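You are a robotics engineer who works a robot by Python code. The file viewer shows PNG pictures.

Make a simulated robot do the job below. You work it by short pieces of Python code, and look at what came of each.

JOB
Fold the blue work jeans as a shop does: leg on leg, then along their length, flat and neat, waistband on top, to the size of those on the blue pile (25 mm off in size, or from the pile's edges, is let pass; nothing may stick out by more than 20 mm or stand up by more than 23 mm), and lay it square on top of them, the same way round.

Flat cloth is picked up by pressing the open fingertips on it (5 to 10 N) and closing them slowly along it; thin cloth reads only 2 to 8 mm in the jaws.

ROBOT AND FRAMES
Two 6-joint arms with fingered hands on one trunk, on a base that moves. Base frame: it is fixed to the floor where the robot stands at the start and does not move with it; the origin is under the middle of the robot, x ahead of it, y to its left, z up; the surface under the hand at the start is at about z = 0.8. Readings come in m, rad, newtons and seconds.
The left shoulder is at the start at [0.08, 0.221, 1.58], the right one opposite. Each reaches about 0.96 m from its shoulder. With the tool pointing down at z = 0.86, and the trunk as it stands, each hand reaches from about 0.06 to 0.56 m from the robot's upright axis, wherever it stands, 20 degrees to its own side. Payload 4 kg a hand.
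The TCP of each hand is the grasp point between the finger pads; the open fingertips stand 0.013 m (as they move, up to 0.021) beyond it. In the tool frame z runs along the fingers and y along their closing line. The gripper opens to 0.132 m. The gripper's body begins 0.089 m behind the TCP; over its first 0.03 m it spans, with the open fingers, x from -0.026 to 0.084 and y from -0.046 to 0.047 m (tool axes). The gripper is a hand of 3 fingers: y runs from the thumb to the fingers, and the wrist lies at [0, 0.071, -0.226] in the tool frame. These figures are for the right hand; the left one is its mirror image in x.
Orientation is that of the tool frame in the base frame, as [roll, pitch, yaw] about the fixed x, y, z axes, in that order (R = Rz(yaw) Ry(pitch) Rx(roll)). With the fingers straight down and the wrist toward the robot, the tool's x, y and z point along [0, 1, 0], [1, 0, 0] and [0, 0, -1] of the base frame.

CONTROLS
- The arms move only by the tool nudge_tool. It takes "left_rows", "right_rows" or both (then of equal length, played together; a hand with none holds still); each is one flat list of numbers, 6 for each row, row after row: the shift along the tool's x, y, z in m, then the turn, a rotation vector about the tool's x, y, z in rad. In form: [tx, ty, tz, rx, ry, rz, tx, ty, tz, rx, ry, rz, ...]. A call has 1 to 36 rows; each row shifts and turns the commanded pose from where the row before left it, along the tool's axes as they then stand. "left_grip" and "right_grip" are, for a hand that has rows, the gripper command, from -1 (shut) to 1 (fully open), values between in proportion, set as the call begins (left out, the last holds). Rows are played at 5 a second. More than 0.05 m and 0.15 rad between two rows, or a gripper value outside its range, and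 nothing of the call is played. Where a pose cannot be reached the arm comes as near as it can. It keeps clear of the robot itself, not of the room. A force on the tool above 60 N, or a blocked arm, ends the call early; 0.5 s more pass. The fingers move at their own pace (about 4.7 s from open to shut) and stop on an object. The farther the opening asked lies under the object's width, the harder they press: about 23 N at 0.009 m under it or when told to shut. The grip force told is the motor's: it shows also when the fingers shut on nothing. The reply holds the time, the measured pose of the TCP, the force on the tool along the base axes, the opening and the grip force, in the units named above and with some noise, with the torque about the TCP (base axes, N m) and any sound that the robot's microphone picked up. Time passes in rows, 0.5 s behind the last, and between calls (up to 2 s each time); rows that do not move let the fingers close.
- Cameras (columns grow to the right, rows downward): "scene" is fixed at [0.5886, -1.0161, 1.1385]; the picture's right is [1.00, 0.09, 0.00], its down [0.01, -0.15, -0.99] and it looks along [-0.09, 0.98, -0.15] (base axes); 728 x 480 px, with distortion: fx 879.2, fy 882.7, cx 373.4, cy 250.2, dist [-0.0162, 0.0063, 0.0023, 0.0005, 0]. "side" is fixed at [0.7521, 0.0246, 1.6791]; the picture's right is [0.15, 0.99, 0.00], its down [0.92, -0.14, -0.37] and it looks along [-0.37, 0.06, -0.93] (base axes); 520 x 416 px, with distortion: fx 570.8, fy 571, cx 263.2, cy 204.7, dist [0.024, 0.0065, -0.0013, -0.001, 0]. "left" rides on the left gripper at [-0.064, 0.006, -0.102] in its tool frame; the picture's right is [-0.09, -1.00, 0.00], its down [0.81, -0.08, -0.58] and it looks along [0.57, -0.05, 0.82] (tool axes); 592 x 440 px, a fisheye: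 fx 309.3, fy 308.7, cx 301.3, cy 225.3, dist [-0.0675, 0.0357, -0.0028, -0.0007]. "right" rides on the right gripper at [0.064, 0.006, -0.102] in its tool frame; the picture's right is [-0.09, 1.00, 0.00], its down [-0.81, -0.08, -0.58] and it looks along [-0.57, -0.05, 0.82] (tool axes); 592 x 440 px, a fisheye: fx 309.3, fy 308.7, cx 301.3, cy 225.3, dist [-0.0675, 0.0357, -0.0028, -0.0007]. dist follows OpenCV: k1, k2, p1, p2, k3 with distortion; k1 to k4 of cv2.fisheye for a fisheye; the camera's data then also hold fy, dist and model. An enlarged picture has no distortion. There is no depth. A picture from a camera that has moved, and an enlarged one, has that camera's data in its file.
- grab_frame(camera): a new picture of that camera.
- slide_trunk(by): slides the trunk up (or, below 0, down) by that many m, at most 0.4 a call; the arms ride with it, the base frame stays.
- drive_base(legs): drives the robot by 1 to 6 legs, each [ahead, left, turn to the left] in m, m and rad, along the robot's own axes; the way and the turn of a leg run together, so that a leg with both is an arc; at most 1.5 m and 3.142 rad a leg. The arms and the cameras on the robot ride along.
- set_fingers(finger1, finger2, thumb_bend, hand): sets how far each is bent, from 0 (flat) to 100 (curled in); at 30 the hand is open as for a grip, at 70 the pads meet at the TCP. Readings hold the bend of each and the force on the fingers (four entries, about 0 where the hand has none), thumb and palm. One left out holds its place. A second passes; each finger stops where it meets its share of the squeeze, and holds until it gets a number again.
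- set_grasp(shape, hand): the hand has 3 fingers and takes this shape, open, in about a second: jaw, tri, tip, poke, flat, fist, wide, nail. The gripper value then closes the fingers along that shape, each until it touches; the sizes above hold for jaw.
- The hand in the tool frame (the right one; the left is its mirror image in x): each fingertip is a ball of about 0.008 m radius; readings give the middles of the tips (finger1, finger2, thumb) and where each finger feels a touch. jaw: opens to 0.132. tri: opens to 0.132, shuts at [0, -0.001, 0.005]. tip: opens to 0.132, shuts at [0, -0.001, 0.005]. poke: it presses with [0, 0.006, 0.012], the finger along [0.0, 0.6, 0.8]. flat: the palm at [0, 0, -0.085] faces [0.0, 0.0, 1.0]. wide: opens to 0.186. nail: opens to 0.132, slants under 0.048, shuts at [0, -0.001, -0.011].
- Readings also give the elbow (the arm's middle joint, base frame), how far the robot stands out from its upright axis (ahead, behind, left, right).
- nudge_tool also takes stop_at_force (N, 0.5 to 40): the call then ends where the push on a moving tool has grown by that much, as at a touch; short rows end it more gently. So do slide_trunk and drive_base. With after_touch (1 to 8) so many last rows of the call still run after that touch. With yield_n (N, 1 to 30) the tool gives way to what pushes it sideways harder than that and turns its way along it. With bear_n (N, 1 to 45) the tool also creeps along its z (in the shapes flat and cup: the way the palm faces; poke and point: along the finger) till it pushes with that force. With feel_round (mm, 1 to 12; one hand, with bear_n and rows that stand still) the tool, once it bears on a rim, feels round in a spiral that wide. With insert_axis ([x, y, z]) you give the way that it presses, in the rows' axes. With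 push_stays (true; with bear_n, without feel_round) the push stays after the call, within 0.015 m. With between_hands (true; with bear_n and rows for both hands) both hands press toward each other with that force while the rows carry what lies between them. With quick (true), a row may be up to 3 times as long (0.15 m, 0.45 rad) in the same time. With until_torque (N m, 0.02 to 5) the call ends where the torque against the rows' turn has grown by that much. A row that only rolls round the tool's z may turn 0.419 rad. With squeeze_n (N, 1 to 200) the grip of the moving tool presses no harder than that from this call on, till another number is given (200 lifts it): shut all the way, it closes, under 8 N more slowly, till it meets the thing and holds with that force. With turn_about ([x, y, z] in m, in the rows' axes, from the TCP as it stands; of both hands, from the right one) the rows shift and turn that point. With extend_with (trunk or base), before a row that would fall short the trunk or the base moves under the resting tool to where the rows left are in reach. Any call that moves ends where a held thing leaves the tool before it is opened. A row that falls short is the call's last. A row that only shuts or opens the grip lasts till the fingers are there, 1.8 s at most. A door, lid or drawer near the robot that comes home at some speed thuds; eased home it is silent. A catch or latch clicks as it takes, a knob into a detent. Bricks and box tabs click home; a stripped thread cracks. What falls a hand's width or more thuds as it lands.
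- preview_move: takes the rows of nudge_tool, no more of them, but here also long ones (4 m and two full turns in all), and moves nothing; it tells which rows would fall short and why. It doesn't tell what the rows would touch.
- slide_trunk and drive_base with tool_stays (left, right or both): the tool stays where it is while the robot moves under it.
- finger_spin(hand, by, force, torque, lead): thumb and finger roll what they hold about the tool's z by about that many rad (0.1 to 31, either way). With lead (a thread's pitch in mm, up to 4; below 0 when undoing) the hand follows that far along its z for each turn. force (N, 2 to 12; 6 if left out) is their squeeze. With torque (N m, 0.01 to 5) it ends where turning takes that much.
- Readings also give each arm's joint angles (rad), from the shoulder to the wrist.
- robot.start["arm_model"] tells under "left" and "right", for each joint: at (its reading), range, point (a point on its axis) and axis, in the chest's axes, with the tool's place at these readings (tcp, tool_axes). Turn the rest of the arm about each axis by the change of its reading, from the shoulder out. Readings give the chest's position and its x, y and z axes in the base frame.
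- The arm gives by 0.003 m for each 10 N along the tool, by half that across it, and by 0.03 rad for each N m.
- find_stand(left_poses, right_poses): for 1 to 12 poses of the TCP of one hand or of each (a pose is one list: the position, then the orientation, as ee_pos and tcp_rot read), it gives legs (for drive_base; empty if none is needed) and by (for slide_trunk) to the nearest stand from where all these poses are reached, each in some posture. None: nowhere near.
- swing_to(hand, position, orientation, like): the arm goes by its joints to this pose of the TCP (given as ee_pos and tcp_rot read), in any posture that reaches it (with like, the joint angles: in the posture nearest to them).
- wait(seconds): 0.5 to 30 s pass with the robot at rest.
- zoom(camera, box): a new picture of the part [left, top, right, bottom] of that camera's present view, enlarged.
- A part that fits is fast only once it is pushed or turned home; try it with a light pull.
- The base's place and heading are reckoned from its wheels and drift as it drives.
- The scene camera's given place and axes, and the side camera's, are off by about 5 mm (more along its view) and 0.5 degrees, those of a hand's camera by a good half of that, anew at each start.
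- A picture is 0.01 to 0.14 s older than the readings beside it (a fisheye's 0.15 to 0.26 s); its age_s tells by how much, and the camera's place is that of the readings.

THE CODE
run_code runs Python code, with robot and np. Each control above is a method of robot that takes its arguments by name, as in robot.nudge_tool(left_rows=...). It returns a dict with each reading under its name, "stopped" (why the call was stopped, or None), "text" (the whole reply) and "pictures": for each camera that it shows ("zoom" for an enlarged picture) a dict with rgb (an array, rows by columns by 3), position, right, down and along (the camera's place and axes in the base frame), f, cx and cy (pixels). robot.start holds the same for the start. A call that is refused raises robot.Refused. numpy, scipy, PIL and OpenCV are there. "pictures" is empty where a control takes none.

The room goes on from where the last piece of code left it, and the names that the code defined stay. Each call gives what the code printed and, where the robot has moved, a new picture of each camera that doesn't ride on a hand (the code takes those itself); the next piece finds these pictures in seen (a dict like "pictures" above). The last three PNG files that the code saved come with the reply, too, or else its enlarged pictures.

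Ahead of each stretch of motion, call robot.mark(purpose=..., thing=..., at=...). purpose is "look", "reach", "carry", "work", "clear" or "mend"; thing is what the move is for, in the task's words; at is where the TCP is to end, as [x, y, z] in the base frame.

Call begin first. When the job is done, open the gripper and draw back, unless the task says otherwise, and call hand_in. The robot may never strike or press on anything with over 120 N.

Request:
begin()

```text
The code runs in /workdir/runs/start0.
time_s: 0.0
left_ee_pos: [0.6186, 0.2851, 0.9854]
left_tcp_rot: [-3.14, 0.0, 1.571]
left_force: [0.0, 0.0, 0.0]
left_torque: [0.0, 0.0, 0.0]
left_opening: 0.1318
left_grip_force: 0.0
left_shape: jaw
left_bend: [30.0, 30.0, 30.0]
left_finger forces: [0.0, 0.0, 0.0, 0.0, 0.1, 0.0]
left_fingertips: [[-0.0119, 0.0741, 0.0048], [0.0125, 0.074, 0.0048], [0.0003, -0.0752, 0.0034]]
left_joint angles: [0.105, 0.759, 0.0, 0.564, -0.075, -2.016, -0.112]
left_elbow: [0.364, 0.251, 1.334]
right_ee_pos: [0.6615, -0.1696, 1.0445]
right_tcp_rot: [-3.14, 0.0, 1.571]
right_force: [0.0, 0.0, 0.0]
right_torque: [0.0, 0.0, 0.0]
right_opening: 0.1318
right_grip_force: 0.0
right_shape: jaw
right_bend: [30.0, 30.0, 30.0]
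right_finger forces: [0.1, 0.0, 0.0, 0.0, 0.0, 0.0]
right_fingertips: [[0.0115, 0.0741, 0.0049], [-0.0128, 0.0734, 0.0053], [-0.0002, -0.0748, 0.0037]]
right_joint angles: [-0.079, 0.948, 0.0, 0.38, 0.056, -2.021, 0.086]
right_elbow: [0.406, -0.195, 1.392]
trunk travel left (down, up): [-0.832, 0.008]
robot x, y, heading: [0.001, -0.0006, 0.0]
stands out: [0.79, 0.29, 0.33, 0.3]
chest position: [0.0062, 0.0005, 1.5798]
chest axes: [[1.0, 0.0, -0.0039], [0.0, 1.0, -0.0003], [0.0039, 0.0003, 1.0]]
at 0 s; pictures: scene, side
```

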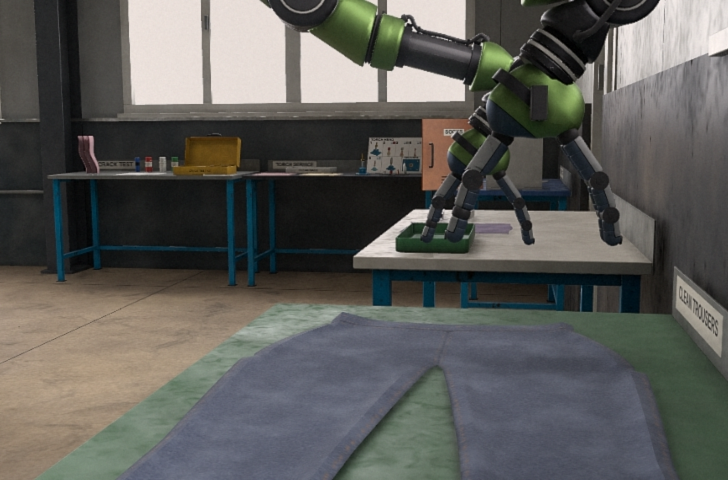

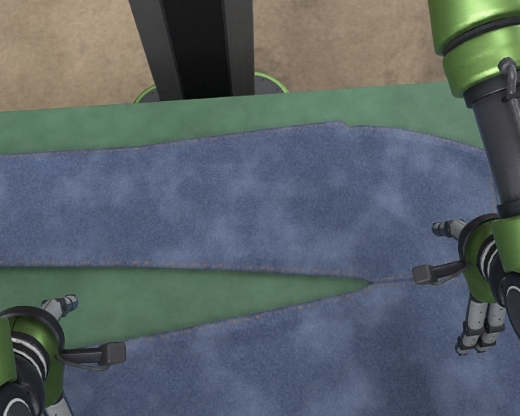

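```python
import numpy as np, cv2
from PIL import Image
print(robot.start.keys())
print(robot.start['text'] if 'text' in robot.start else '')
print(robot.start['arm_model'])
P={}
for c in ['left','right']:
    r=robot.grab_frame(camera=c)
    p=r['pictures'][c]
    P[c]=p
    print({k:v for k,v in p.items() if k!='rgb'})
    Image.fromarray(p['rgb']).resize((1184,880),Image.LANCZOS).save(f'{c}0.png')
for c in ['scene','side']:
    p=robot.start['pictures'][c]
    P[c]=p
    print({k:v for k,v in p.items() if k!='rgb'})
```

```text
dict_keys(['stopped', 'text', 'time_s', 'left_ee_pos', 'left_tcp_rot', 'left_force', 'left_torque', 'left_opening', 'left_grip_force', 'left_shape', 'left_bend', 'left_finger forces', 'left_fingertips', 'left_joint angles', 'left_elbow', 'right_ee_pos', 'right_tcp_rot', 'right_force', 'right_torque', 'right_opening', 'right_grip_force', 'right_shape', 'right_bend', 'right_finger forces', 'right_fingertips', 'right_joint angles', 'right_elbow', 'trunk travel left (down, up)', 'robot x, y, heading', 'stands out', 'chest position', 'chest axes', 'pictures', 'arm_model'])
time_s: 0.0
left_ee_pos: [0.6186, 0.2851, 0.9854]
left_tcp_rot: [-3.14, 0.0, 1.571]
left_force: [0.0, 0.0, 0.0]
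left_torque: [0.0, 0.0, 0.0]
left_opening: 0.1318
left_grip_force: 0.0
left_shape: jaw
left_bend: [30.0, 30.0, 30.0]
left_finger forces: [0.0, 0.0, 0.0, 0.0, 0.1, 0.0]
left_fingertips: [[-0.0119, 0.0741, 0.0048], [0.0125, 0.074, 0.0048], [0.0003, -0.0752, 0.0034]]
left_joint angles: [0.105, 0.759, 0.0, 0.564, -0.075, -2.016, -0.112]
left_elbow: [0.364, 0.251, 1.334]
right_ee_pos: [0.6615, -0.1696, 1.0445]
right_tcp_rot: [-3.14, 0.0, 1.571]
right_force: [0.0, 0.0, 0.0]
right_torque: [0.0, 0.0, 0.0]
right_opening: 0.1318
right_grip_force: 0.0
right_shape: jaw
right_bend: [30.0, 30.0, 30.0]
right_finger forces: [0.1, 0.0, 0.0, 0.0, 0.0, 0.0]
right_fingertips: [[0.0115, 0.0741, 0.0049], [-0.0128, 0.0734, 0.0053], [-0.0002, -0.0748, 0.0037]]
right_joint angles: [-0.079, 0.948, 0.0, 0.38, 0.056, -2.021, 0.086]
right_elbow: [0.406, -0.195, 1.392]
trunk travel left (down, up): [-0.832, 0.008]
robot x, y, heading: [0.001, -0.0006, 0.0]
stands out: [0.79, 0.29, 0.33, 0.3]
chest position: [0.0062, 0.0005, 1.5798]
chest axes: [[1.0, 0.0, -0.0039], [0.0, 1.0, -0.0003], [0.0039, 0.0003, 1.0]]
{'left': {'at': [0.10524, 0.75974, 0.0, 0.56409, -0.0747, -2.01551, -0.11222], 'range': [[-1.8675, 1.8675], [-1.15192, 2.16421], [0.0, 0.0], [0.03491, 2.56563], [-2.86234, 2.86234], [-2.00713, 2.00713], [-3.00197, 3.00197]], 'point': [[0.0734, 0.2203, 0.1041], [0.0738, 0.2203, 0.0005], [0.1512, 0.2285, -0.0807], [0.359, 0.2504, -0.2441], [0.4555, 0.2606, -0.3073], [0.68, 0.2844, -0.3632], [0.6354, 0.2844, -0.4171]], 'axis': [[-0.0039, -0.0003, 1.0], [0.1051, -0.9945, 0.0001], [0.0, 0.0, 0.0], [0.1051, -0.9945, 0.0001], [-0.9653, -0.102, 0.2406], [0.087, -0.9936, -0.0723], [0.6377, -0.0002, 0.7703]], 'slides': [False, False, False, False, False, False, False], 'tcp': [0.6108, 0.2845, -0.5893], 'tool_axes':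 [[-0.0007, 1.0, 0.0008], [1.0, 0.0007, 0.0067], [0.0067, 0.0008, -1.0]]}, 'right': {'at': [-0.07854, 0.94719, 0.0, 0.38135, 0.05568, -2.02179, 0.085], 'range': [[-1.8675, 1.8675], [-1.15192, 2.16421], [0.0, 0.0], [0.03491, 2.56563], [-2.86234, 2.86234], [-2.00713, 2.00713], [-3.00197, 3.00197]], 'point': [[0.0734, -0.2214, 0.104], [0.0738, -0.2213, 0.0004], [0.1651, -0.2142, -0.065], [0.4001, -0.1957, -0.1865], [0.4972, -0.188, -0.2492], [0.7225, -0.1703, -0.3041], [0.6779, -0.1703, -0.358]], 'axis': [[0.0039, 0.0003, -1.0], [0.0785, -0.9969, 0.0], [0.0, 0.0, 0.0], [0.0785, -0.9969, 0.0], [0.9687, 0.0763, -0.236], [0.0653, -0.9964, -0.0541], [-0.6376, 0.0001, -0.7703]], 'slides': [False, False, False, False, False, False, False], 'tcp': [0.6533, -0.1703, -0.5302], 'tool_axes': [[0.0002, 1.0, -0.0001], [1.0, -0.0002, 0.0067], [0.0067, -0.0001, -1.0]]}}
{'position': array([0.6245, 0.2212, 1.087 ]), 'right': array([-0.9956, -0.0932,  0.0018]), 'down': array([-0.0753,  0.8157,  0.5736]), 'along': array([-0.0549,  0.571 , -0.8192]), 'f': 309.3, 'cx': 301.3, 'cy': 225.3, 'fy': 308.7, 'dist': array([-0.0675,  0.0357, -0.0028, -0.0007]), 'model': 'fisheye', 'age_s': 0.179}
{'position': array([ 0.6678, -0.1061,  1.146 ]), 'right': array([ 0.9957, -0.0931, -0.0015]), 'down': array([-0.0751, -0.8129,  0.5775]), 'along': array([-0.0549, -0.5749, -0.8164]), 'f': 309.3, 'cx': 301.3, 'cy': 225.3, 'fy': 308.7, 'dist': array([-0.0675,  0.0357, -0.0028, -0.0007]), 'model': 'fisheye', 'age_s': 0.202}
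{'position': array([ 0.5886, -1.0161,  1.1385]), 'right': array([0.9955, 0.0948, 0.    ]), 'down': array([ 0.014 , -0.1473, -0.989 ]), 'along': array([-0.0937,  0.9845, -0.148 ]), 'f': 879.2, 'cx': 373.4, 'cy': 250.2, 'fy': 882.7, 'dist': array([-0.0162,  0.0063,  0.0023,  0.0005,  0.    ]), 'model': 'radial', 'age_s': 0.089}
{'position': array([0.7521, 0.0246, 1.6791]), 'right': array([0.1488, 0.9889, 0.    ]), 'down': array([ 0.9189, -0.1383, -0.3694]), 'along': array([-0.3653,  0.055 , -0.9293]), 'f': 570.8, 'cx': 263.2, 'cy': 204.7, 'fy': 571.0, 'dist': array([ 0.024 ,  0.0065, -0.0013, -0.001 ,  0.    ]), 'model': 'radial', 'age_s': 0.118}
at 0 s; pictures: left0.png, right0.png
```

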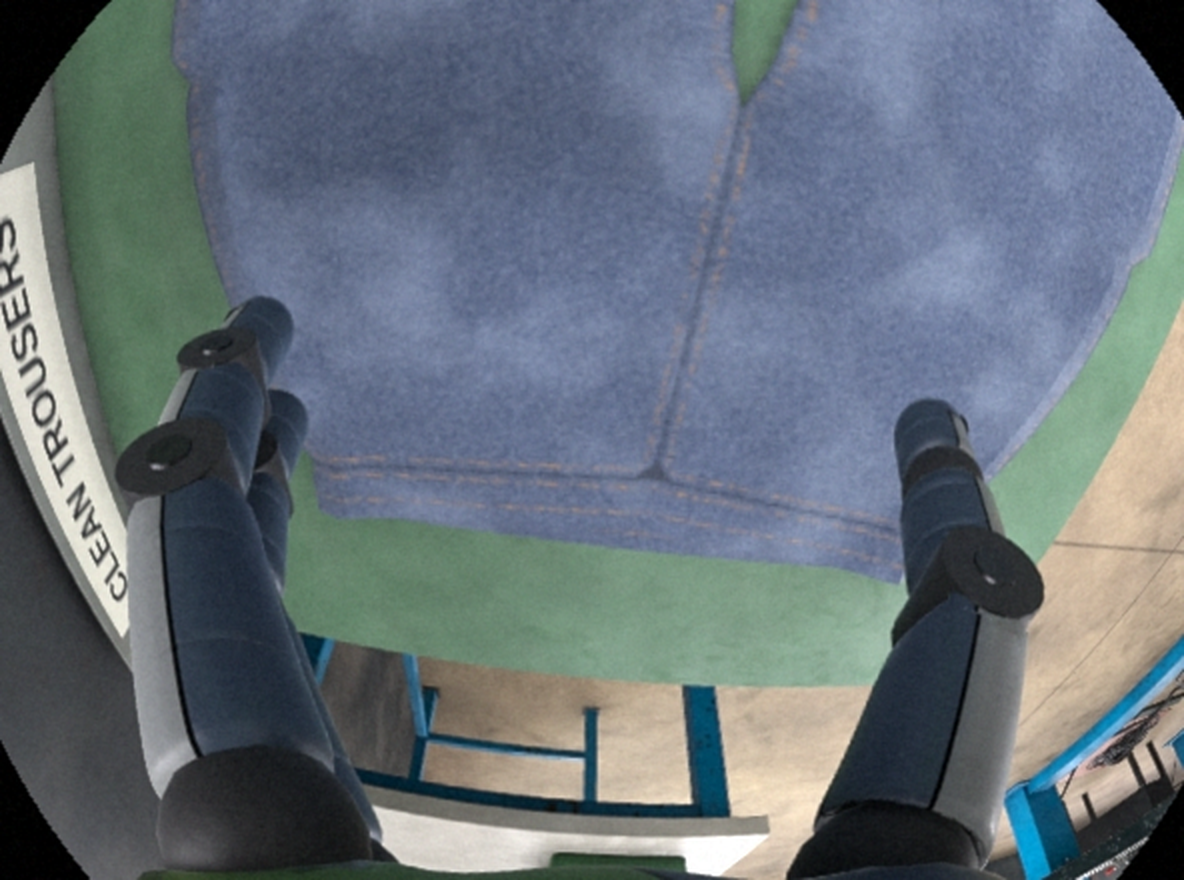

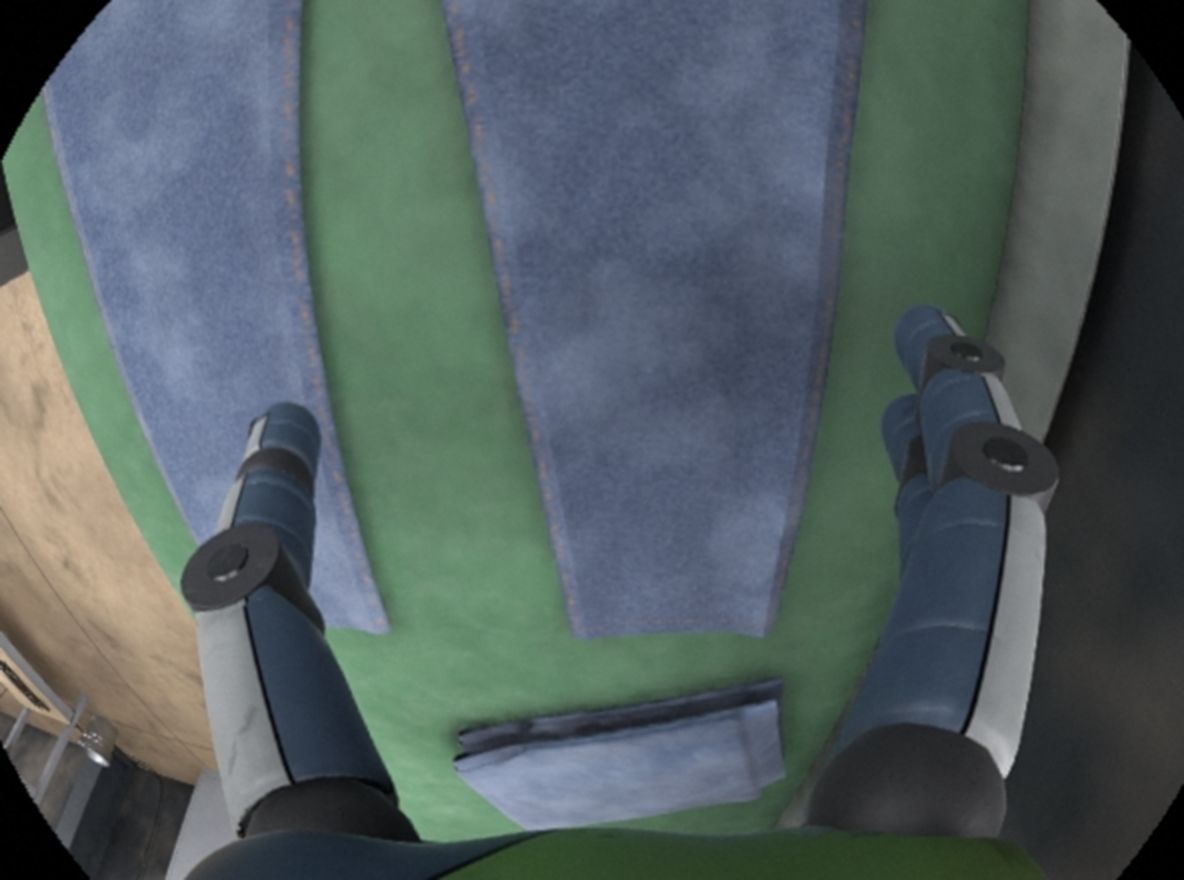

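```python
def proj(p, X):
    X=np.asarray(X,float); sh=X.shape[:-1]; X=X.reshape(-1,3)
    d=X-p['position']; x=d@p['right']; y=d@p['down']; z=d@p['along']
    fx=p['f']; fy=p.get('fy',fx); dist=p.get('dist',None); m=p.get('model',None)
    if m=='fisheye':
        r=np.hypot(x,y); th=np.arctan2(r,z)
        k=dist; td=th*(1+k[0]*th**2+k[1]*th**4+k[2]*th**6+k[3]*th**8)
        u=td*x/np.maximum(r,1e-9); v=td*y/np.maximum(r,1e-9)
        bad=th>1.25
    else:
        zz=np.maximum(z,1e-6); a=x/zz; b=y/zz; r2=a*a+b*b
        bad=(z<=0)|(r2>1.5)
        if dist is not None and len(dist)==5:
            k1,k2,p1,p2,k3=dist; s=1+k1*r2+k2*r2**2+k3*r2**3
            u=a*s+2*p1*a*b+p2*(r2+2*a*a); v=b*s+p1*(r2+2*b*b)+2*p2*a*b
        else: u,v=a,b
    U=np.stack([fx*u+p['cx'],fy*v+p['cy']],-1); U[bad]=-1e4
    return U.reshape(sh+(2,))
def ray(p,uv):
    uv=np.asarray(uv,float).reshape(-1,1,2)
    K=np.array([[p['f'],0,p['cx']],[0,p.get('fy',p['f']),p['cy']],[0,0,1]])
    m=p.get('model',None); dist=p.get('dist',None)
    if m=='fisheye': n=cv2.fisheye.undistortPoints(uv,K,np.array(dist,float))
    elif dist is not None: n=cv2.undistortPoints(uv,K,np.array(dist,float))
    else: n=cv2.undistortPoints(uv,K,None)
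    n=n.reshape(-1,2)
    d=n[:,:1]*p['right']+n[:,1:]*p['down']+p['along']
    return d/np.linalg.norm(d,axis=1,keepdims=True)
def bp(p,uv,z=0.8):
    d=ray(p,uv); t=(z-p['position'][2])/d[:,2]
    return p['position']+d*t[:,None]
def tri(obs):
    A=np.zeros((3,3)); b=np.zeros(3); L=[]
    for p,uv in obs:
        d=ray(p,uv)[0]; M=np.eye(3)-np.outer(d,d); A+=M; b+=M@p['position']; L.append((M,p['position']))
    X=np.linalg.solve(A,b)
    return X,[float(np.linalg.norm(M@(X-o))) for M,o in L]
def ortho(p,z=0.8,xr=(0.15,1.0),yr=(-1.25,0.7),s=700,grid=True,step=0.1):
    # picture: up = +x, left = +y
    xs=xr[1]-np.arange(int((xr[1]-xr[0])*s))/s; ys=yr[1]-np.arange(int((yr[1]-yr[0])*s))/s
    Y,X=np.meshgrid(ys,xs); U=proj(p,np.stack([X,Y,np.full_like(X,z)],-1)).astype(np.float32)
    im=cv2.remap(np.ascontiguousarray(p['rgb']),U[...,0],U[...,1],cv2.INTER_CUBIC)
    if grid: im=drawgrid(im,xr,yr,s,step)
    return im
def drawgrid(im,xr,yr,s,step=0.1):
    im=np.ascontiguousarray(im); o=im.copy()
    for x in np.arange(np.ceil(xr[0]/step-1e-6),xr[1]/step)*step:
        r=int(round((xr[1]-x)*s)); cv2.line(o,(0,r),(im.shape[1],r),(255,255,0),1); cv2.putText(im,f'{x:.2f}',(2,r-2),0,0.4,(255,255,255),1);cv2.putText(o,f'{x:.2f}',(2,r-2),0,0.4,(255,255,255),1)
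    for y in np.arange(np.ceil(yr[0]/step-1e-6),yr[1]/step)*step:
        c=int(round((yr[1]-y)*s)); cv2.line(o,(c,0),(c,im.shape[0]),(255,255,0),1); cv2.putText(im,f'{y:.2f}',(c+2,12),0,0.4,(255,255,255),1);cv2.putText(o,f'{y:.2f}',(c+2,12),0,0.4,(255,255,255),1)
    return cv2.addWeighted(im,0.7,o,0.3,0)
def save(im,n): Image.fromarray(im).save(n)
# crotch
print(tri([(P['left'],(742/2,103/2)),(P['side'],(371,283)),(P['scene'],(438,366))]))
save(np.vstack([ortho(P['side']),ortho(P['scene'])]),'o1.png')
save(np.vstack([ortho(P['left']),ortho(P['right'])]),'o2.png')
```

```text
(array([0.5604742 , 0.22499432, 0.78562837]), [0.004111211495012326, 0.002743247693099736, 0.004462722869204916])
at 0 s; pictures: o1.png, o2.png
```

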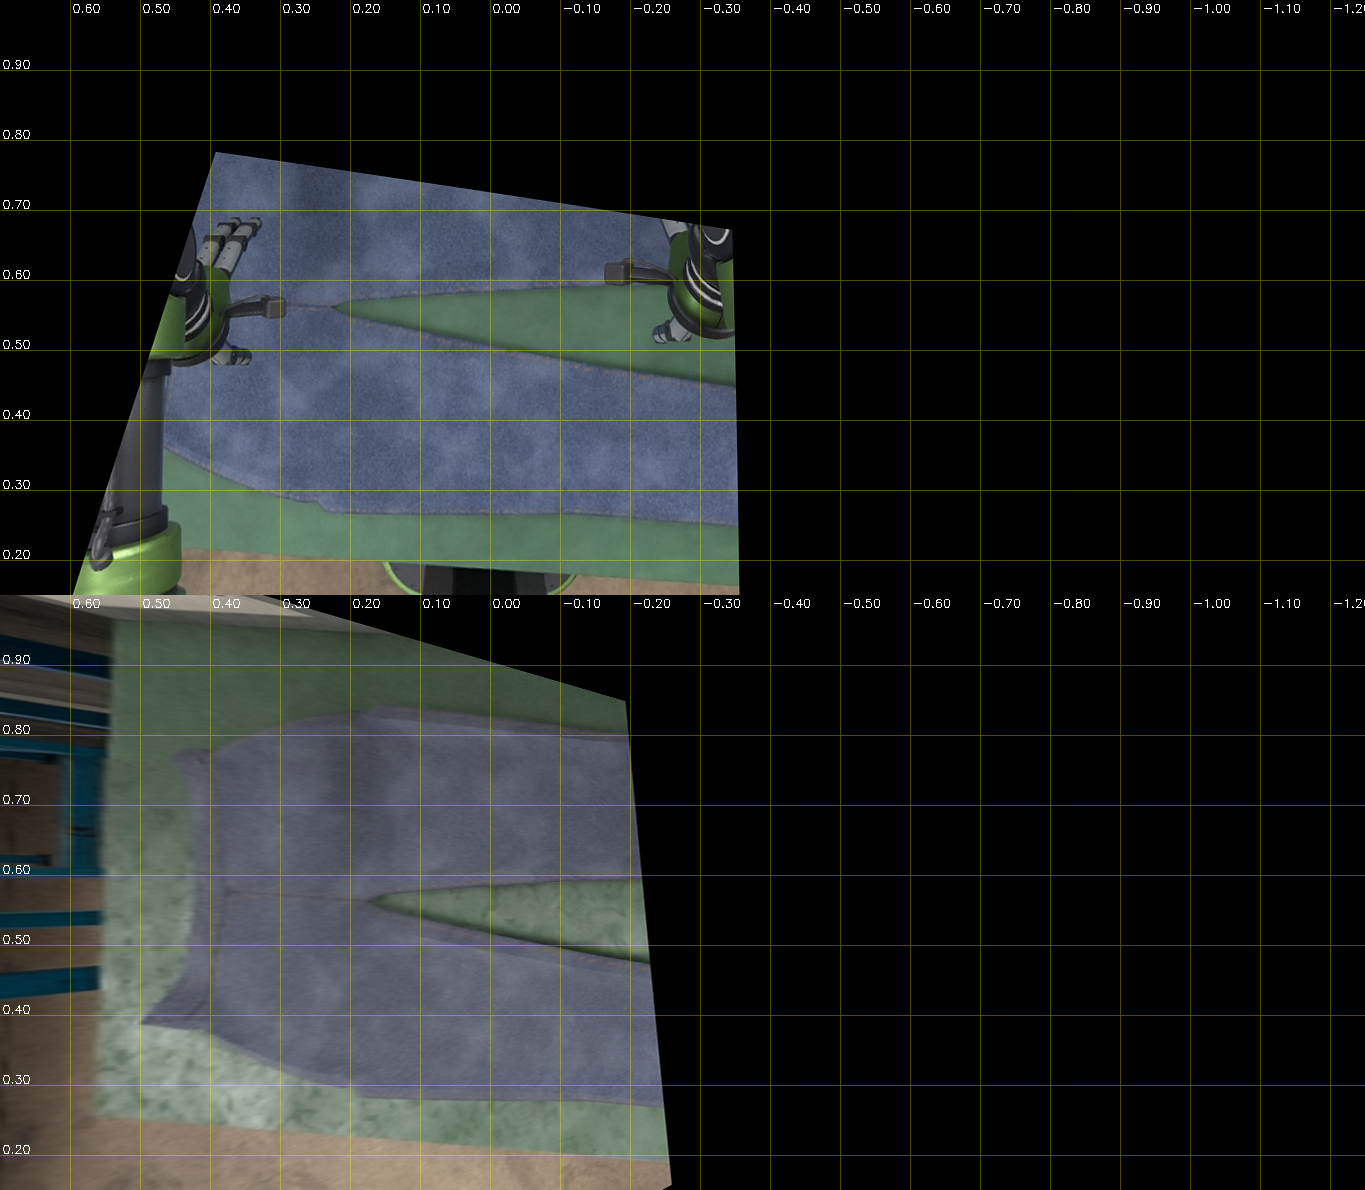

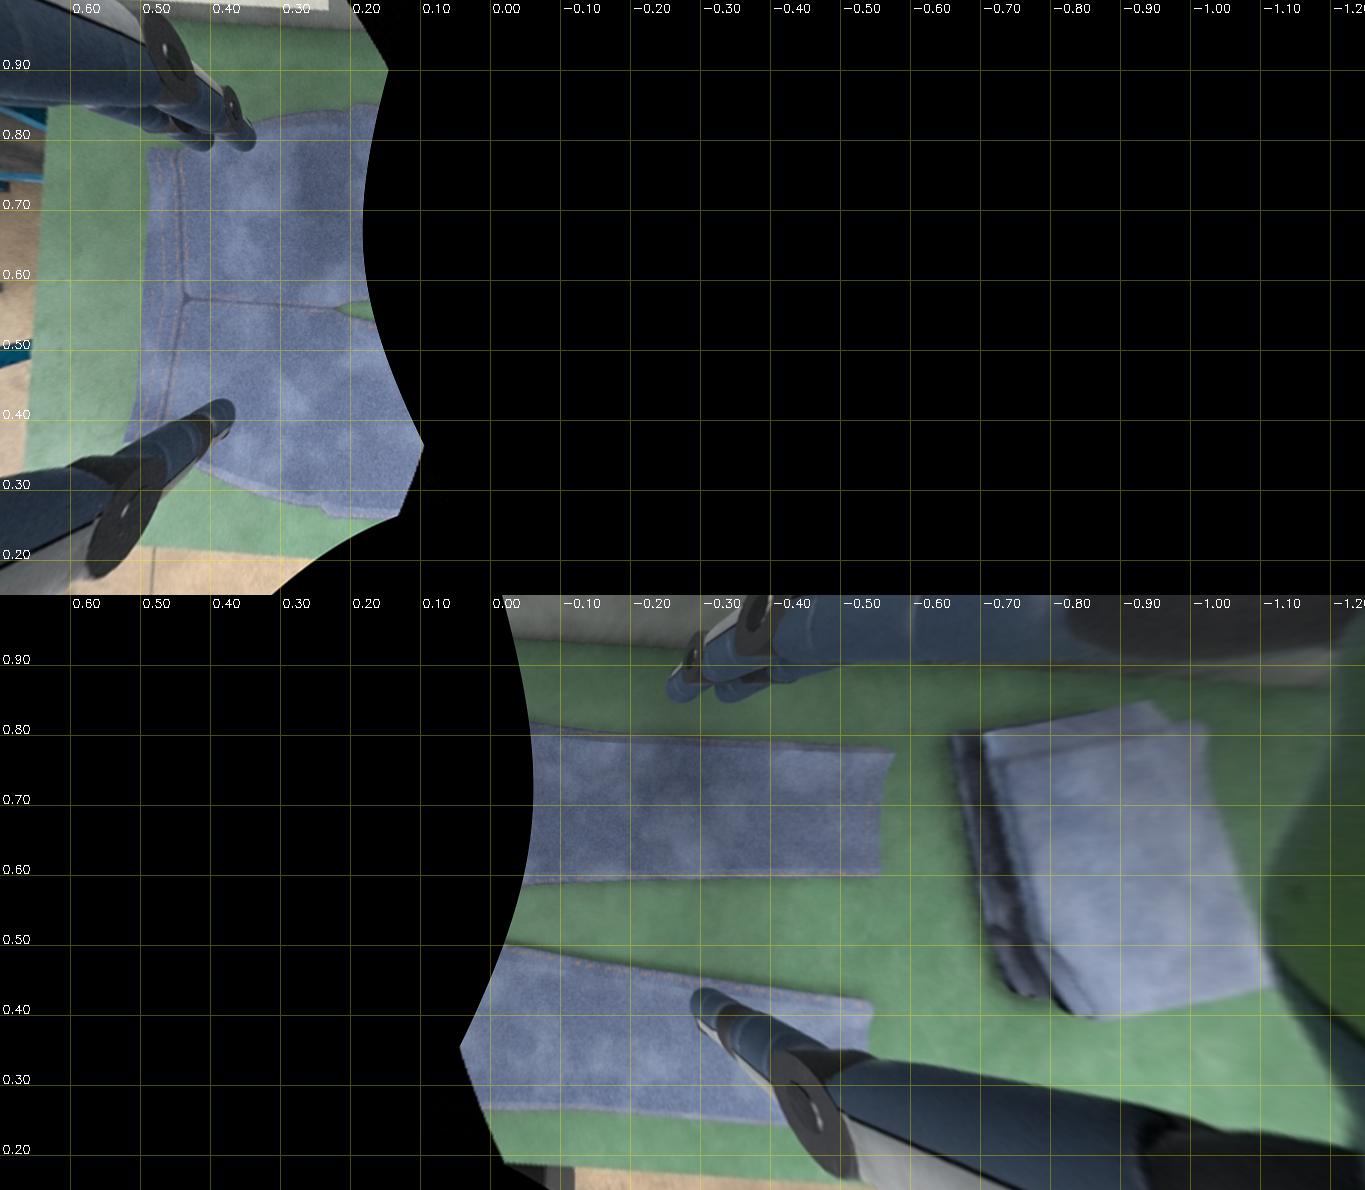

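```python
Z={}
Z['pile']=robot.zoom(camera='right',box=[215,320,415,430])['pictures']['zoom']
Z['waist']=robot.zoom(camera='scene',box=[220,280,680,400])['pictures']['zoom']
Z['w2']=robot.zoom(camera='scene',box=[280,290,420,370])['pictures']['zoom']
for k,v in Z.items(): print(k,v['rgb'].shape,{a:b for a,b in v.items() if a!='rgb'})
```

```text
pile (592, 592, 3) {'position': array([ 0.6678, -0.1061,  1.146 ]), 'right': array([ 0.9957, -0.0931, -0.0015]), 'down': array([-0.0751, -0.8129,  0.5775]), 'along': array([-0.0549, -0.5749, -0.8164]), 'f': 710.1, 'cx': 250.7, 'cy': -124.9, 'age_s': 0.202}
waist (479, 728, 3) {'position': array([ 0.5886, -1.0161,  1.1385]), 'right': array([0.9955, 0.0948, 0.    ]), 'down': array([ 0.014 , -0.1473, -0.989 ]), 'along': array([-0.0937,  0.9845, -0.148 ]), 'f': 1389.8, 'cx': 242.6, 'cy': 98.2, 'age_s': 0.089}
w2 (479, 728, 3) {'position': array([ 0.5886, -1.0161,  1.1385]), 'right': array([0.9955, 0.0948, 0.    ]), 'down': array([ 0.014 , -0.1473, -0.989 ]), 'along': array([-0.0937,  0.9845, -0.148 ]), 'f': 4572.4, 'cx': 485.8, 'cy': -173.8, 'age_s': 0.089}
at 0 s; pictures: 004_zoom.png, 005_zoom.png, 006_zoom.png
```

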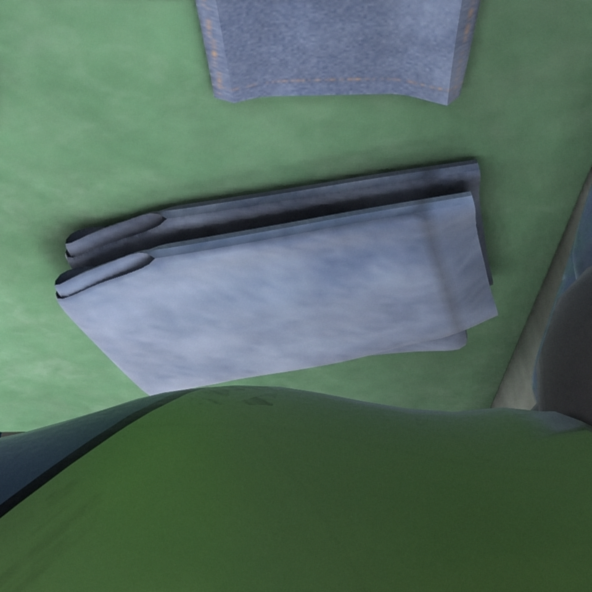

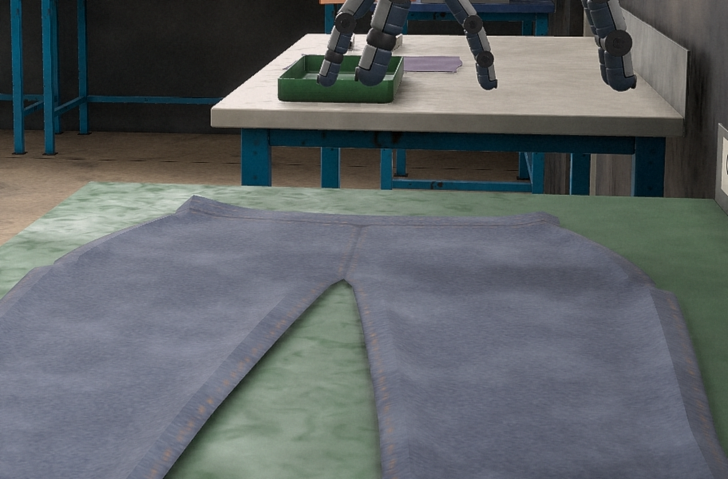

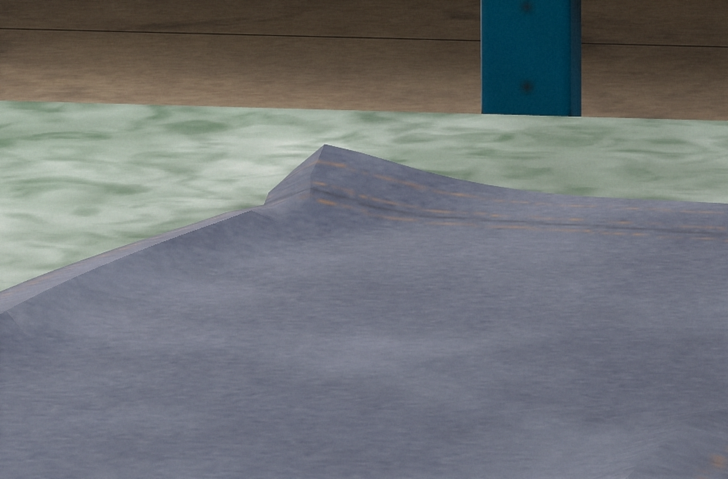

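```python
from scipy.spatial.transform import Rotation as Rot
from scipy.optimize import least_squares
AM=robot.start['arm_model']
JI=[0,1,3,4,5,6]
def fk(h,q):
    m=AM[h]; R=np.eye(3); t=np.zeros(3); pts=[]
    for k,j in enumerate(JI):
        a=np.array(m['axis'][j]); a=a/np.linalg.norm(a); p=np.array(m['point'][j])
        pts.append(R@p+t)
        Rj=Rot.from_rotvec(a*(q[k]-m['at'][j])).as_matrix()
        t=R@(p-Rj@p)+t; R=R@Rj
    return R@np.array(m['tcp'])+t, R@np.array(m['tool_axes']).T, pts
def lims(h):
    r=np.array([AM[h]['range'][j] for j in JI]); return r[:,0],r[:,1]
def ik(h,p,R,chest,q0,yaw=0.0):
    Rb=Rot.from_euler('z',yaw).as_matrix()
    pc=Rb.T@(np.array(p)-np.array(chest)); Rc=Rb.T@R
    lo,hi=lims(h)
    def f(q):
        pp,RR,_=fk(h,q); return np.r_[pp-pc,0.3*Rot.from_matrix(RR@Rc.T).as_rotvec()]
    s=least_squares(f,np.clip(q0,lo+1e-3,hi-1e-3),bounds=(lo,hi),xtol=1e-6,ftol=1e-8,max_nfev=60)
    return s.x,np.linalg.norm(s.fun)
def ikall(h,p,R,chest,yaw=0.0):
    out=[]
    for q5 in (-2.2,-0.8,0.8,2.2):
        for q6 in (-1,1):
            for q7 in (-2.3,0,2.3):
                q,e=ik(h,p,R,chest,np.array([0,1.0,0.8,q5,q6,q7]),yaw)
                if e<2e-3 and not any(np.abs(q-o).max()<0.05 for o in out): out.append(q)
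    return out
def Rtool(az,tilt=0.0,roll=0.0):
    # az: azimuth (deg) of tool y (thumb->fingers); tilt (deg): fingertips swing toward +tool y; roll: about tool y
    a=np.radians(az); y=np.array([np.cos(a),np.sin(a),0]); z=np.array([0,0,-1.]); x=np.cross(y,z)
    R=np.stack([x,y,z],1)
    return R@Rot.from_euler('x',-np.radians(tilt)).as_matrix()@Rot.from_euler('y',np.radians(roll)).as_matrix()
np.set_printoptions(precision=3,suppress=True,linewidth=160)
q0={h:np.array([AM[h]['at'][j] for j in JI]) for h in AM}
print(Rtool(0)); print(fk('left',q0['left'])[2])
for cz in (1.35,1.25,1.15):
  for az in (176,150,-150):
    print(cz,az,'L',ikall('left',[0.80,0.40,0.81],Rtool(az),[0.006,0,cz]),'R',ikall('right',[0.77,-0.52,0.81],Rtool(az),[0.006,0,cz]))
save(ortho(P['left'],0.805,(0.2,0.95),(0.1,0.65),1400,step=0.05),'a.png')
save(ortho(P['right'],0.803,(0.15,0.95),(-1.15,-0.2),1200,step=0.05),'b.png')
```

```text
[[ 0.  1.  0.]
 [ 1.  0.  0.]
 [ 0.  0. -1.]]
[array([0.073, 0.22 , 0.104]), array([0.074, 0.22 , 0.001]), array([ 0.359,  0.25 , -0.244]), array([ 0.456,  0.261, -0.307]), array([ 0.68 ,  0.284, -0.363]), array([ 0.635,  0.284, -0.417])]
1.35 176 L [] R []
1.35 150 L [] R []
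1.35 -150 L [] R []
1.25 176 L [array([ 0.277,  0.982,  0.58 , -2.862,  0.918, -0.443]), array([ 0.277,  0.981,  0.582,  0.278, -0.918,  2.699])] R [array([ 0.443,  1.084,  0.376, -2.819,  0.827, -0.515]), array([ 0.443,  1.084,  0.377,  0.322, -0.828,  2.627]), array([ 0.443,  1.242,  0.046, -2.755,  0.665, -0.603]), array([ 0.443,  1.242,  0.046,  0.387, -0.665,  2.539])]
1.25 150 L [] R [array([ 0.397,  1.036,  0.473, -0.113, -0.822, -2.968])]
1.25 -150 L [array([ 0.216,  0.976,  0.593, -0.249, -0.913, -2.749])] R []
1.15 176 L [array([ 0.277,  0.995,  0.846,  0.237, -1.187,  2.781])] R [array([ 0.443,  1.045,  0.748,  0.258, -1.146,  2.741])]
1.15 150 L [array([ 0.316,  1.086,  0.665, -2.62 ,  1.285, -0.868]), array([ 0.315,  1.086,  0.665,  0.521, -1.285,  2.274])] R [array([ 0.396,  1.026,  0.786, -0.095, -1.123, -3.002])]
1.15 -150 L [array([ 0.216,  0.992,  0.853, -0.213, -1.182, -2.821])] R [array([ 0.489,  1.307,  0.211, -2.514,  1.182, -1.155]), array([ 0.489,  1.307,  0.211,  0.627, -1.183,  1.986])]
at 0 s; pictures: a.png, b.png
```

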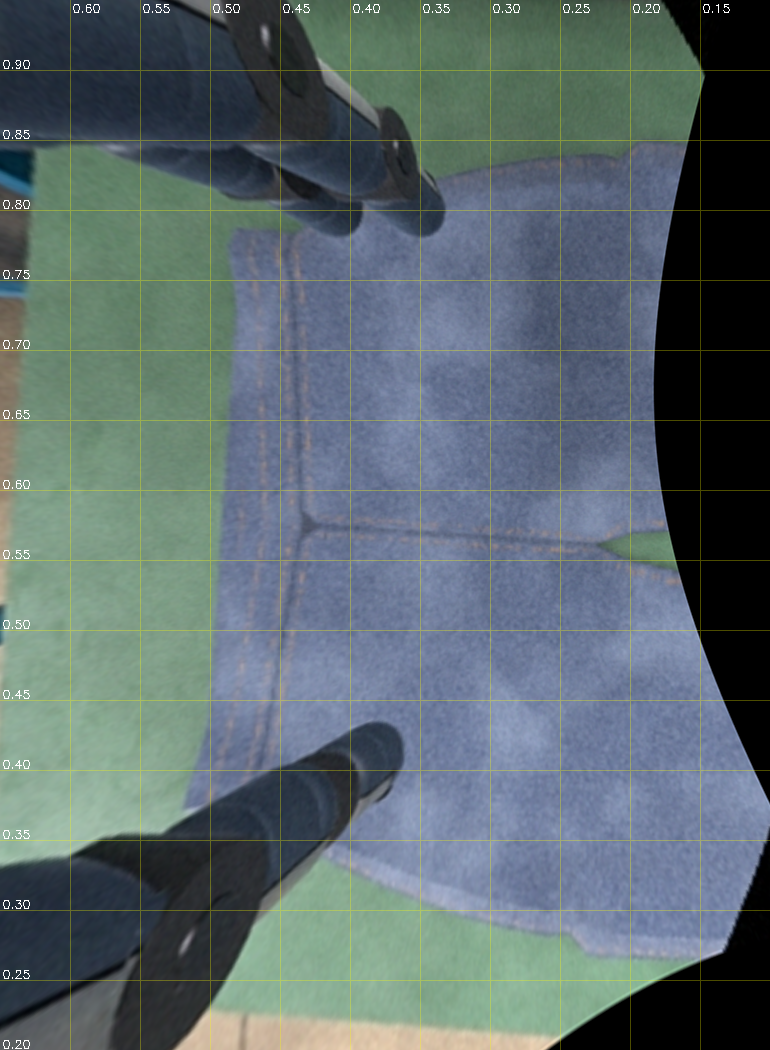

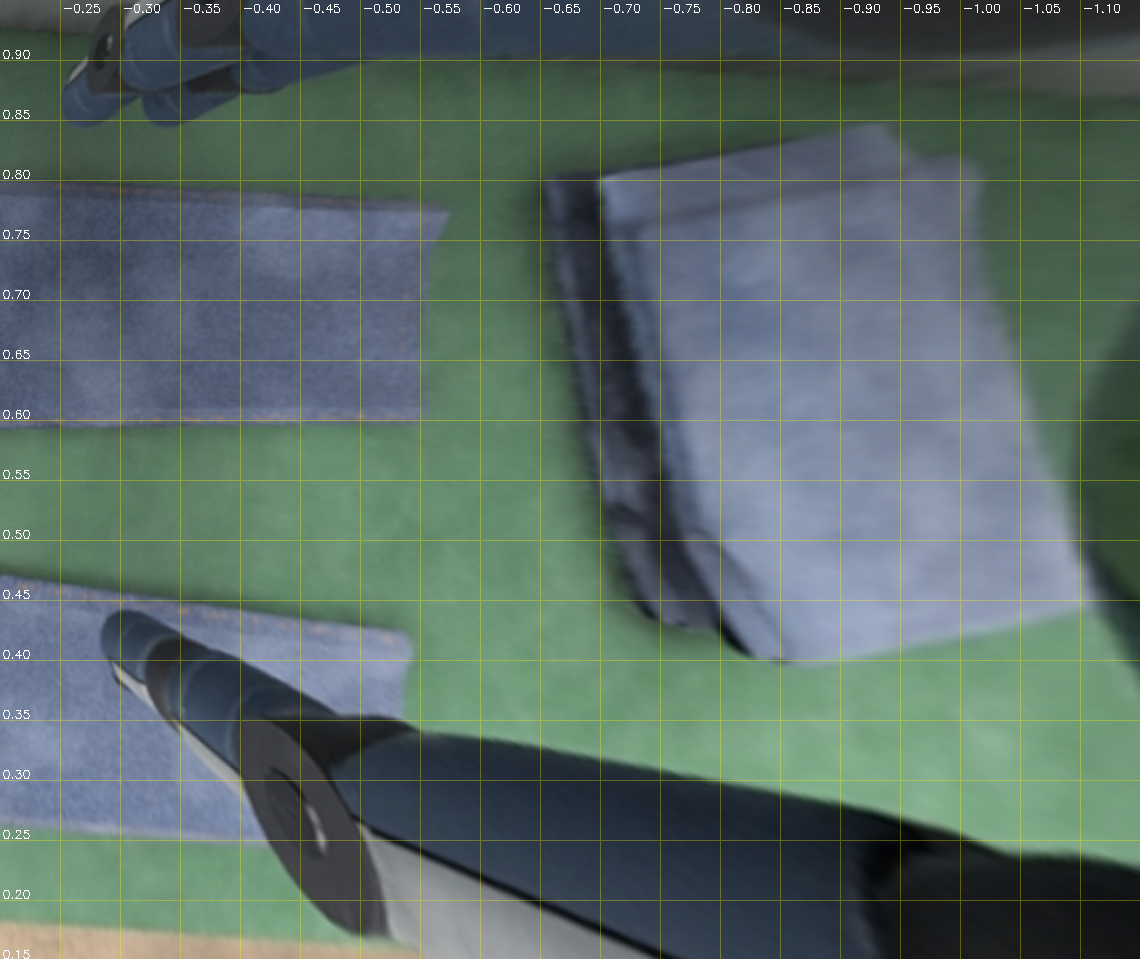

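```python
from scipy.spatial.transform import Slerp
from scipy.interpolate import CubicSpline, PchipInterpolator
S={'last':robot.start}
def pose(h,r=None):
    r=r or S['last']; return np.array(r[h+'_ee_pos'],float), Rot.from_euler('xyz',r[h+'_tcp_rot']).as_matrix()
def qnow(h): return np.array([S['last'][h+'_joint angles'][j] for j in JI])
def torows(p0,R0,path):
    rows=[];p,R=p0,R0
    for pp,RR in path:
        rows+=list(R.T@(np.array(pp)-p))+list(Rot.from_matrix(R.T@RR).as_rotvec()); p,R=np.array(pp),RR
    return [float(v) for v in rows]
def rowmax(rows):
    a=np.array(rows).reshape(-1,6); return len(a),round(np.linalg.norm(a[:,:3],axis=1).max(),4),round(np.linalg.norm(a[:,3:],axis=1).max(),3)
def ease(n,k=0.5):
    t=np.arange(1,n+1)/n; return (1-k)*t+k*(0.5-0.5*np.cos(np.pi*t))
def keypath(keys,n,k=0.5,ts=None):
    # keys: rows of x,y,z,az,tilt,roll
    keys=np.array(keys,float)
    if ts is None:
        d=np.maximum(np.linalg.norm(np.diff(keys[:,:3],axis=0),axis=1)/0.05,np.radians(np.linalg.norm(np.diff(keys[:,3:],axis=0),axis=1))/0.15)+1e-6
        ts=np.r_[0,np.cumsum(d)]
    ts=np.array(ts,float)/ts[-1]
    K=PchipInterpolator(ts,keys)(ease(n,k))
    return [(v[:3],Rtool(*v[3:])) for v in K]
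def checkpath(h,path,q,chest,yaw=0.0,every=3):
    lo,hi=lims(h); worst=0; mm=9; st=0
    for i,(p,R) in enumerate(path):
        qn,e=ik(h,p,R,chest,q,yaw); st=max(st,np.abs(qn-q).max()); q=qn; worst=max(worst,e); mm=min(mm,np.minimum(q-lo,hi-q).min())
        if every and (i%every==0 or i==len(path)-1):
            pts=fk(h,q)[2]; print(' ',h[0],i,p,q,'err %.3f'%e,'elb',pts[2]+chest,'wr',pts[4]+chest)
    print(h,'worst err %.4f margin %.2f maxstep %.2f'%(worst,mm,st)); return q
def show(r,keys=('ee_pos','tcp_rot','force','opening','grip_force')):
    S['last']=r
    print('t',r.get('time_s'),'stopped:',r['stopped'])
    for h in ('left','right'): print(' ',h,{k:r.get(h+'_'+k) for k in keys})
    print('  chest',r.get('chest position'),'base',r.get('robot x, y, heading'))
    return r
ch=np.array([0.006,0,1.58])
for sgn in (176.3,-183.7):
    print(sgn)
    pl=keypath([[*pose('left')[0],0,0,0],[0.785,0.39,1.22,sgn,0,0]],26)
    pr=keypath([[*pose('right')[0],0,0,0],[0.755,-0.52,1.22,sgn,0,0]],26)
    checkpath('left',pl,q0['left'],ch,every=5);checkpath('right',pr,q0['right'],ch,every=5)
```

```text
176.3
  l 0 [0.622 0.287 0.99 ] [ 0.116  0.828  0.431 -0.036 -1.96  -0.053] err 0.000 elb [0.38  0.255 1.356] wr [0.693 0.292 1.216]
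  l 5 [0.648 0.304 1.027] [ 0.189  0.925  0.353  0.244 -1.938  0.37 ] err 0.000 elb [0.397 0.281 1.386] wr [0.709 0.341 1.253]
  l 10 [0.685 0.327 1.08 ] [ 0.27   0.886  0.591  0.586 -1.87   1.031] err 0.000 elb [0.384 0.304 1.374] wr [0.709 0.394 1.305]
  l 15 [0.726 0.353 1.137] [ 0.309  0.835  0.856  0.693 -1.596  1.734] err 0.000 elb [0.37  0.313 1.358] wr [0.697 0.418 1.363]
  l 20 [0.762 0.375 1.187] [ 0.296  0.849  0.976  0.49  -1.327  2.353] err 0.000 elb [0.374 0.31  1.362] wr [0.699 0.409 1.413]
  l 25 [0.785 0.39  1.22 ] [ 0.268  0.91   0.956  0.226 -1.207  2.801] err 0.000 elb [0.388 0.305 1.381] wr [0.714 0.395 1.446]
left worst err 0.0000 margin 0.05 maxstep 0.14
  r 0 [ 0.663 -0.177  1.048] [-0.075  1.029  0.211  0.007 -1.937  0.01 ] err 0.002 elb [ 0.42  -0.196  1.421] wr [ 0.731 -0.173  1.275]
  r 5 [ 0.678 -0.232  1.076] [-0.04   1.15   0.035 -0.328 -1.812 -0.485] err 0.002 elb [ 0.438 -0.207  1.463] wr [ 0.741 -0.195  1.301]
  r 10 [ 0.699 -0.31   1.115] [ 0.033  1.197  0.035 -0.663 -1.548 -1.148] err 0.025 elb [ 0.443 -0.233  1.48 ] wr [ 0.753 -0.244  1.332]
  r 15 [ 0.722 -0.396  1.158] [ 0.174  1.258  0.035 -0.672 -1.082 -1.907] err 0.052 elb [ 0.443 -0.285  1.503] wr [ 0.757 -0.34   1.374]
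  r 20 [ 0.742 -0.471  1.195] [ 0.345  1.322  0.035 -0.148 -0.771 -2.916] err 0.050 elb [ 0.431 -0.347  1.526] wr [ 0.738 -0.457  1.417]
  r 25 [ 0.755 -0.52   1.22 ] [ 0.317  1.337  0.035 -0.242 -0.707 -3.002] err 0.117 elb [ 0.435 -0.338  1.532] wr [ 0.747 -0.44   1.428]
right worst err 0.1167 margin 0.00 maxstep 0.21
-183.7
  l 0 [0.622 0.287 0.99 ] [ 0.101  0.817  0.452 -0.117 -1.962 -0.174] err 0.000 elb [0.379 0.251 1.353] wr [0.693 0.283 1.216]
  l 5 [0.648 0.304 1.027] [ 0.072  0.817  0.566 -0.427 -1.945 -0.686] err 0.000 elb [0.379 0.242 1.353] wr [0.708 0.266 1.253]
  l 10 [0.685 0.327 1.08 ] [ 0.062  0.747  0.852 -0.689 -1.737 -1.421] err 0.000 elb [0.363 0.238 1.332] wr [0.705 0.259 1.305]
  l 15 [0.726 0.353 1.137] [ 0.115  0.712  1.083 -0.564 -1.381 -2.198] err 0.000 elb [0.353 0.252 1.322] wr [0.692 0.291 1.363]
  l 20 [0.762 0.375 1.187] [ 0.205  0.784  1.098 -0.124 -1.198 -2.958] err 0.000 elb [0.366 0.28  1.343] wr [0.696 0.349 1.413]
  l 25 [0.785 0.39  1.22 ] [ 0.154  0.94   0.868 -0.125 -1.115 -3.002] err 0.117 elb [0.402 0.27  1.391] wr [0.739 0.322 1.436]
left worst err 0.1166 margin 0.00 maxstep 0.16
  r 0 [ 0.663 -0.177  1.048] [-0.06   1.028  0.211  0.088 -1.932  0.129] err 0.002 elb [ 0.421 -0.201  1.421] wr [ 0.732 -0.182  1.275]
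  r 5 [ 0.678 -0.232  1.076] [ 0.075  1.15   0.035  0.321 -1.815  0.474] err 0.002 elb [ 0.437 -0.248  1.463] wr [ 0.74  -0.27   1.301]
  r 10 [ 0.699 -0.31   1.115] [ 0.242  1.203  0.035  0.591 -1.655  0.971] err 0.014 elb [ 0.433 -0.308  1.482] wr [ 0.735 -0.383  1.336]
  r 15 [ 0.722 -0.396  1.158] [ 0.374  1.263  0.035  0.719 -1.338  1.515] err 0.029 elb [ 0.424 -0.356  1.504] wr [ 0.721 -0.472  1.377]
  r 20 [ 0.742 -0.471  1.195] [ 0.436  1.322  0.035  0.603 -1.004  2.084] err 0.034 elb [ 0.418 -0.379  1.526] wr [ 0.714 -0.516  1.417]
  r 25 [ 0.755 -0.52   1.22 ] [ 0.454  1.36   0.035  0.344 -0.822  2.592] err 0.027 elb [ 0.417 -0.386  1.54 ] wr [ 0.714 -0.53   1.445]
right worst err 0.0342 margin 0.00 maxstep 0.17
at 0 s; pictures: none, as the robot has not moved
```

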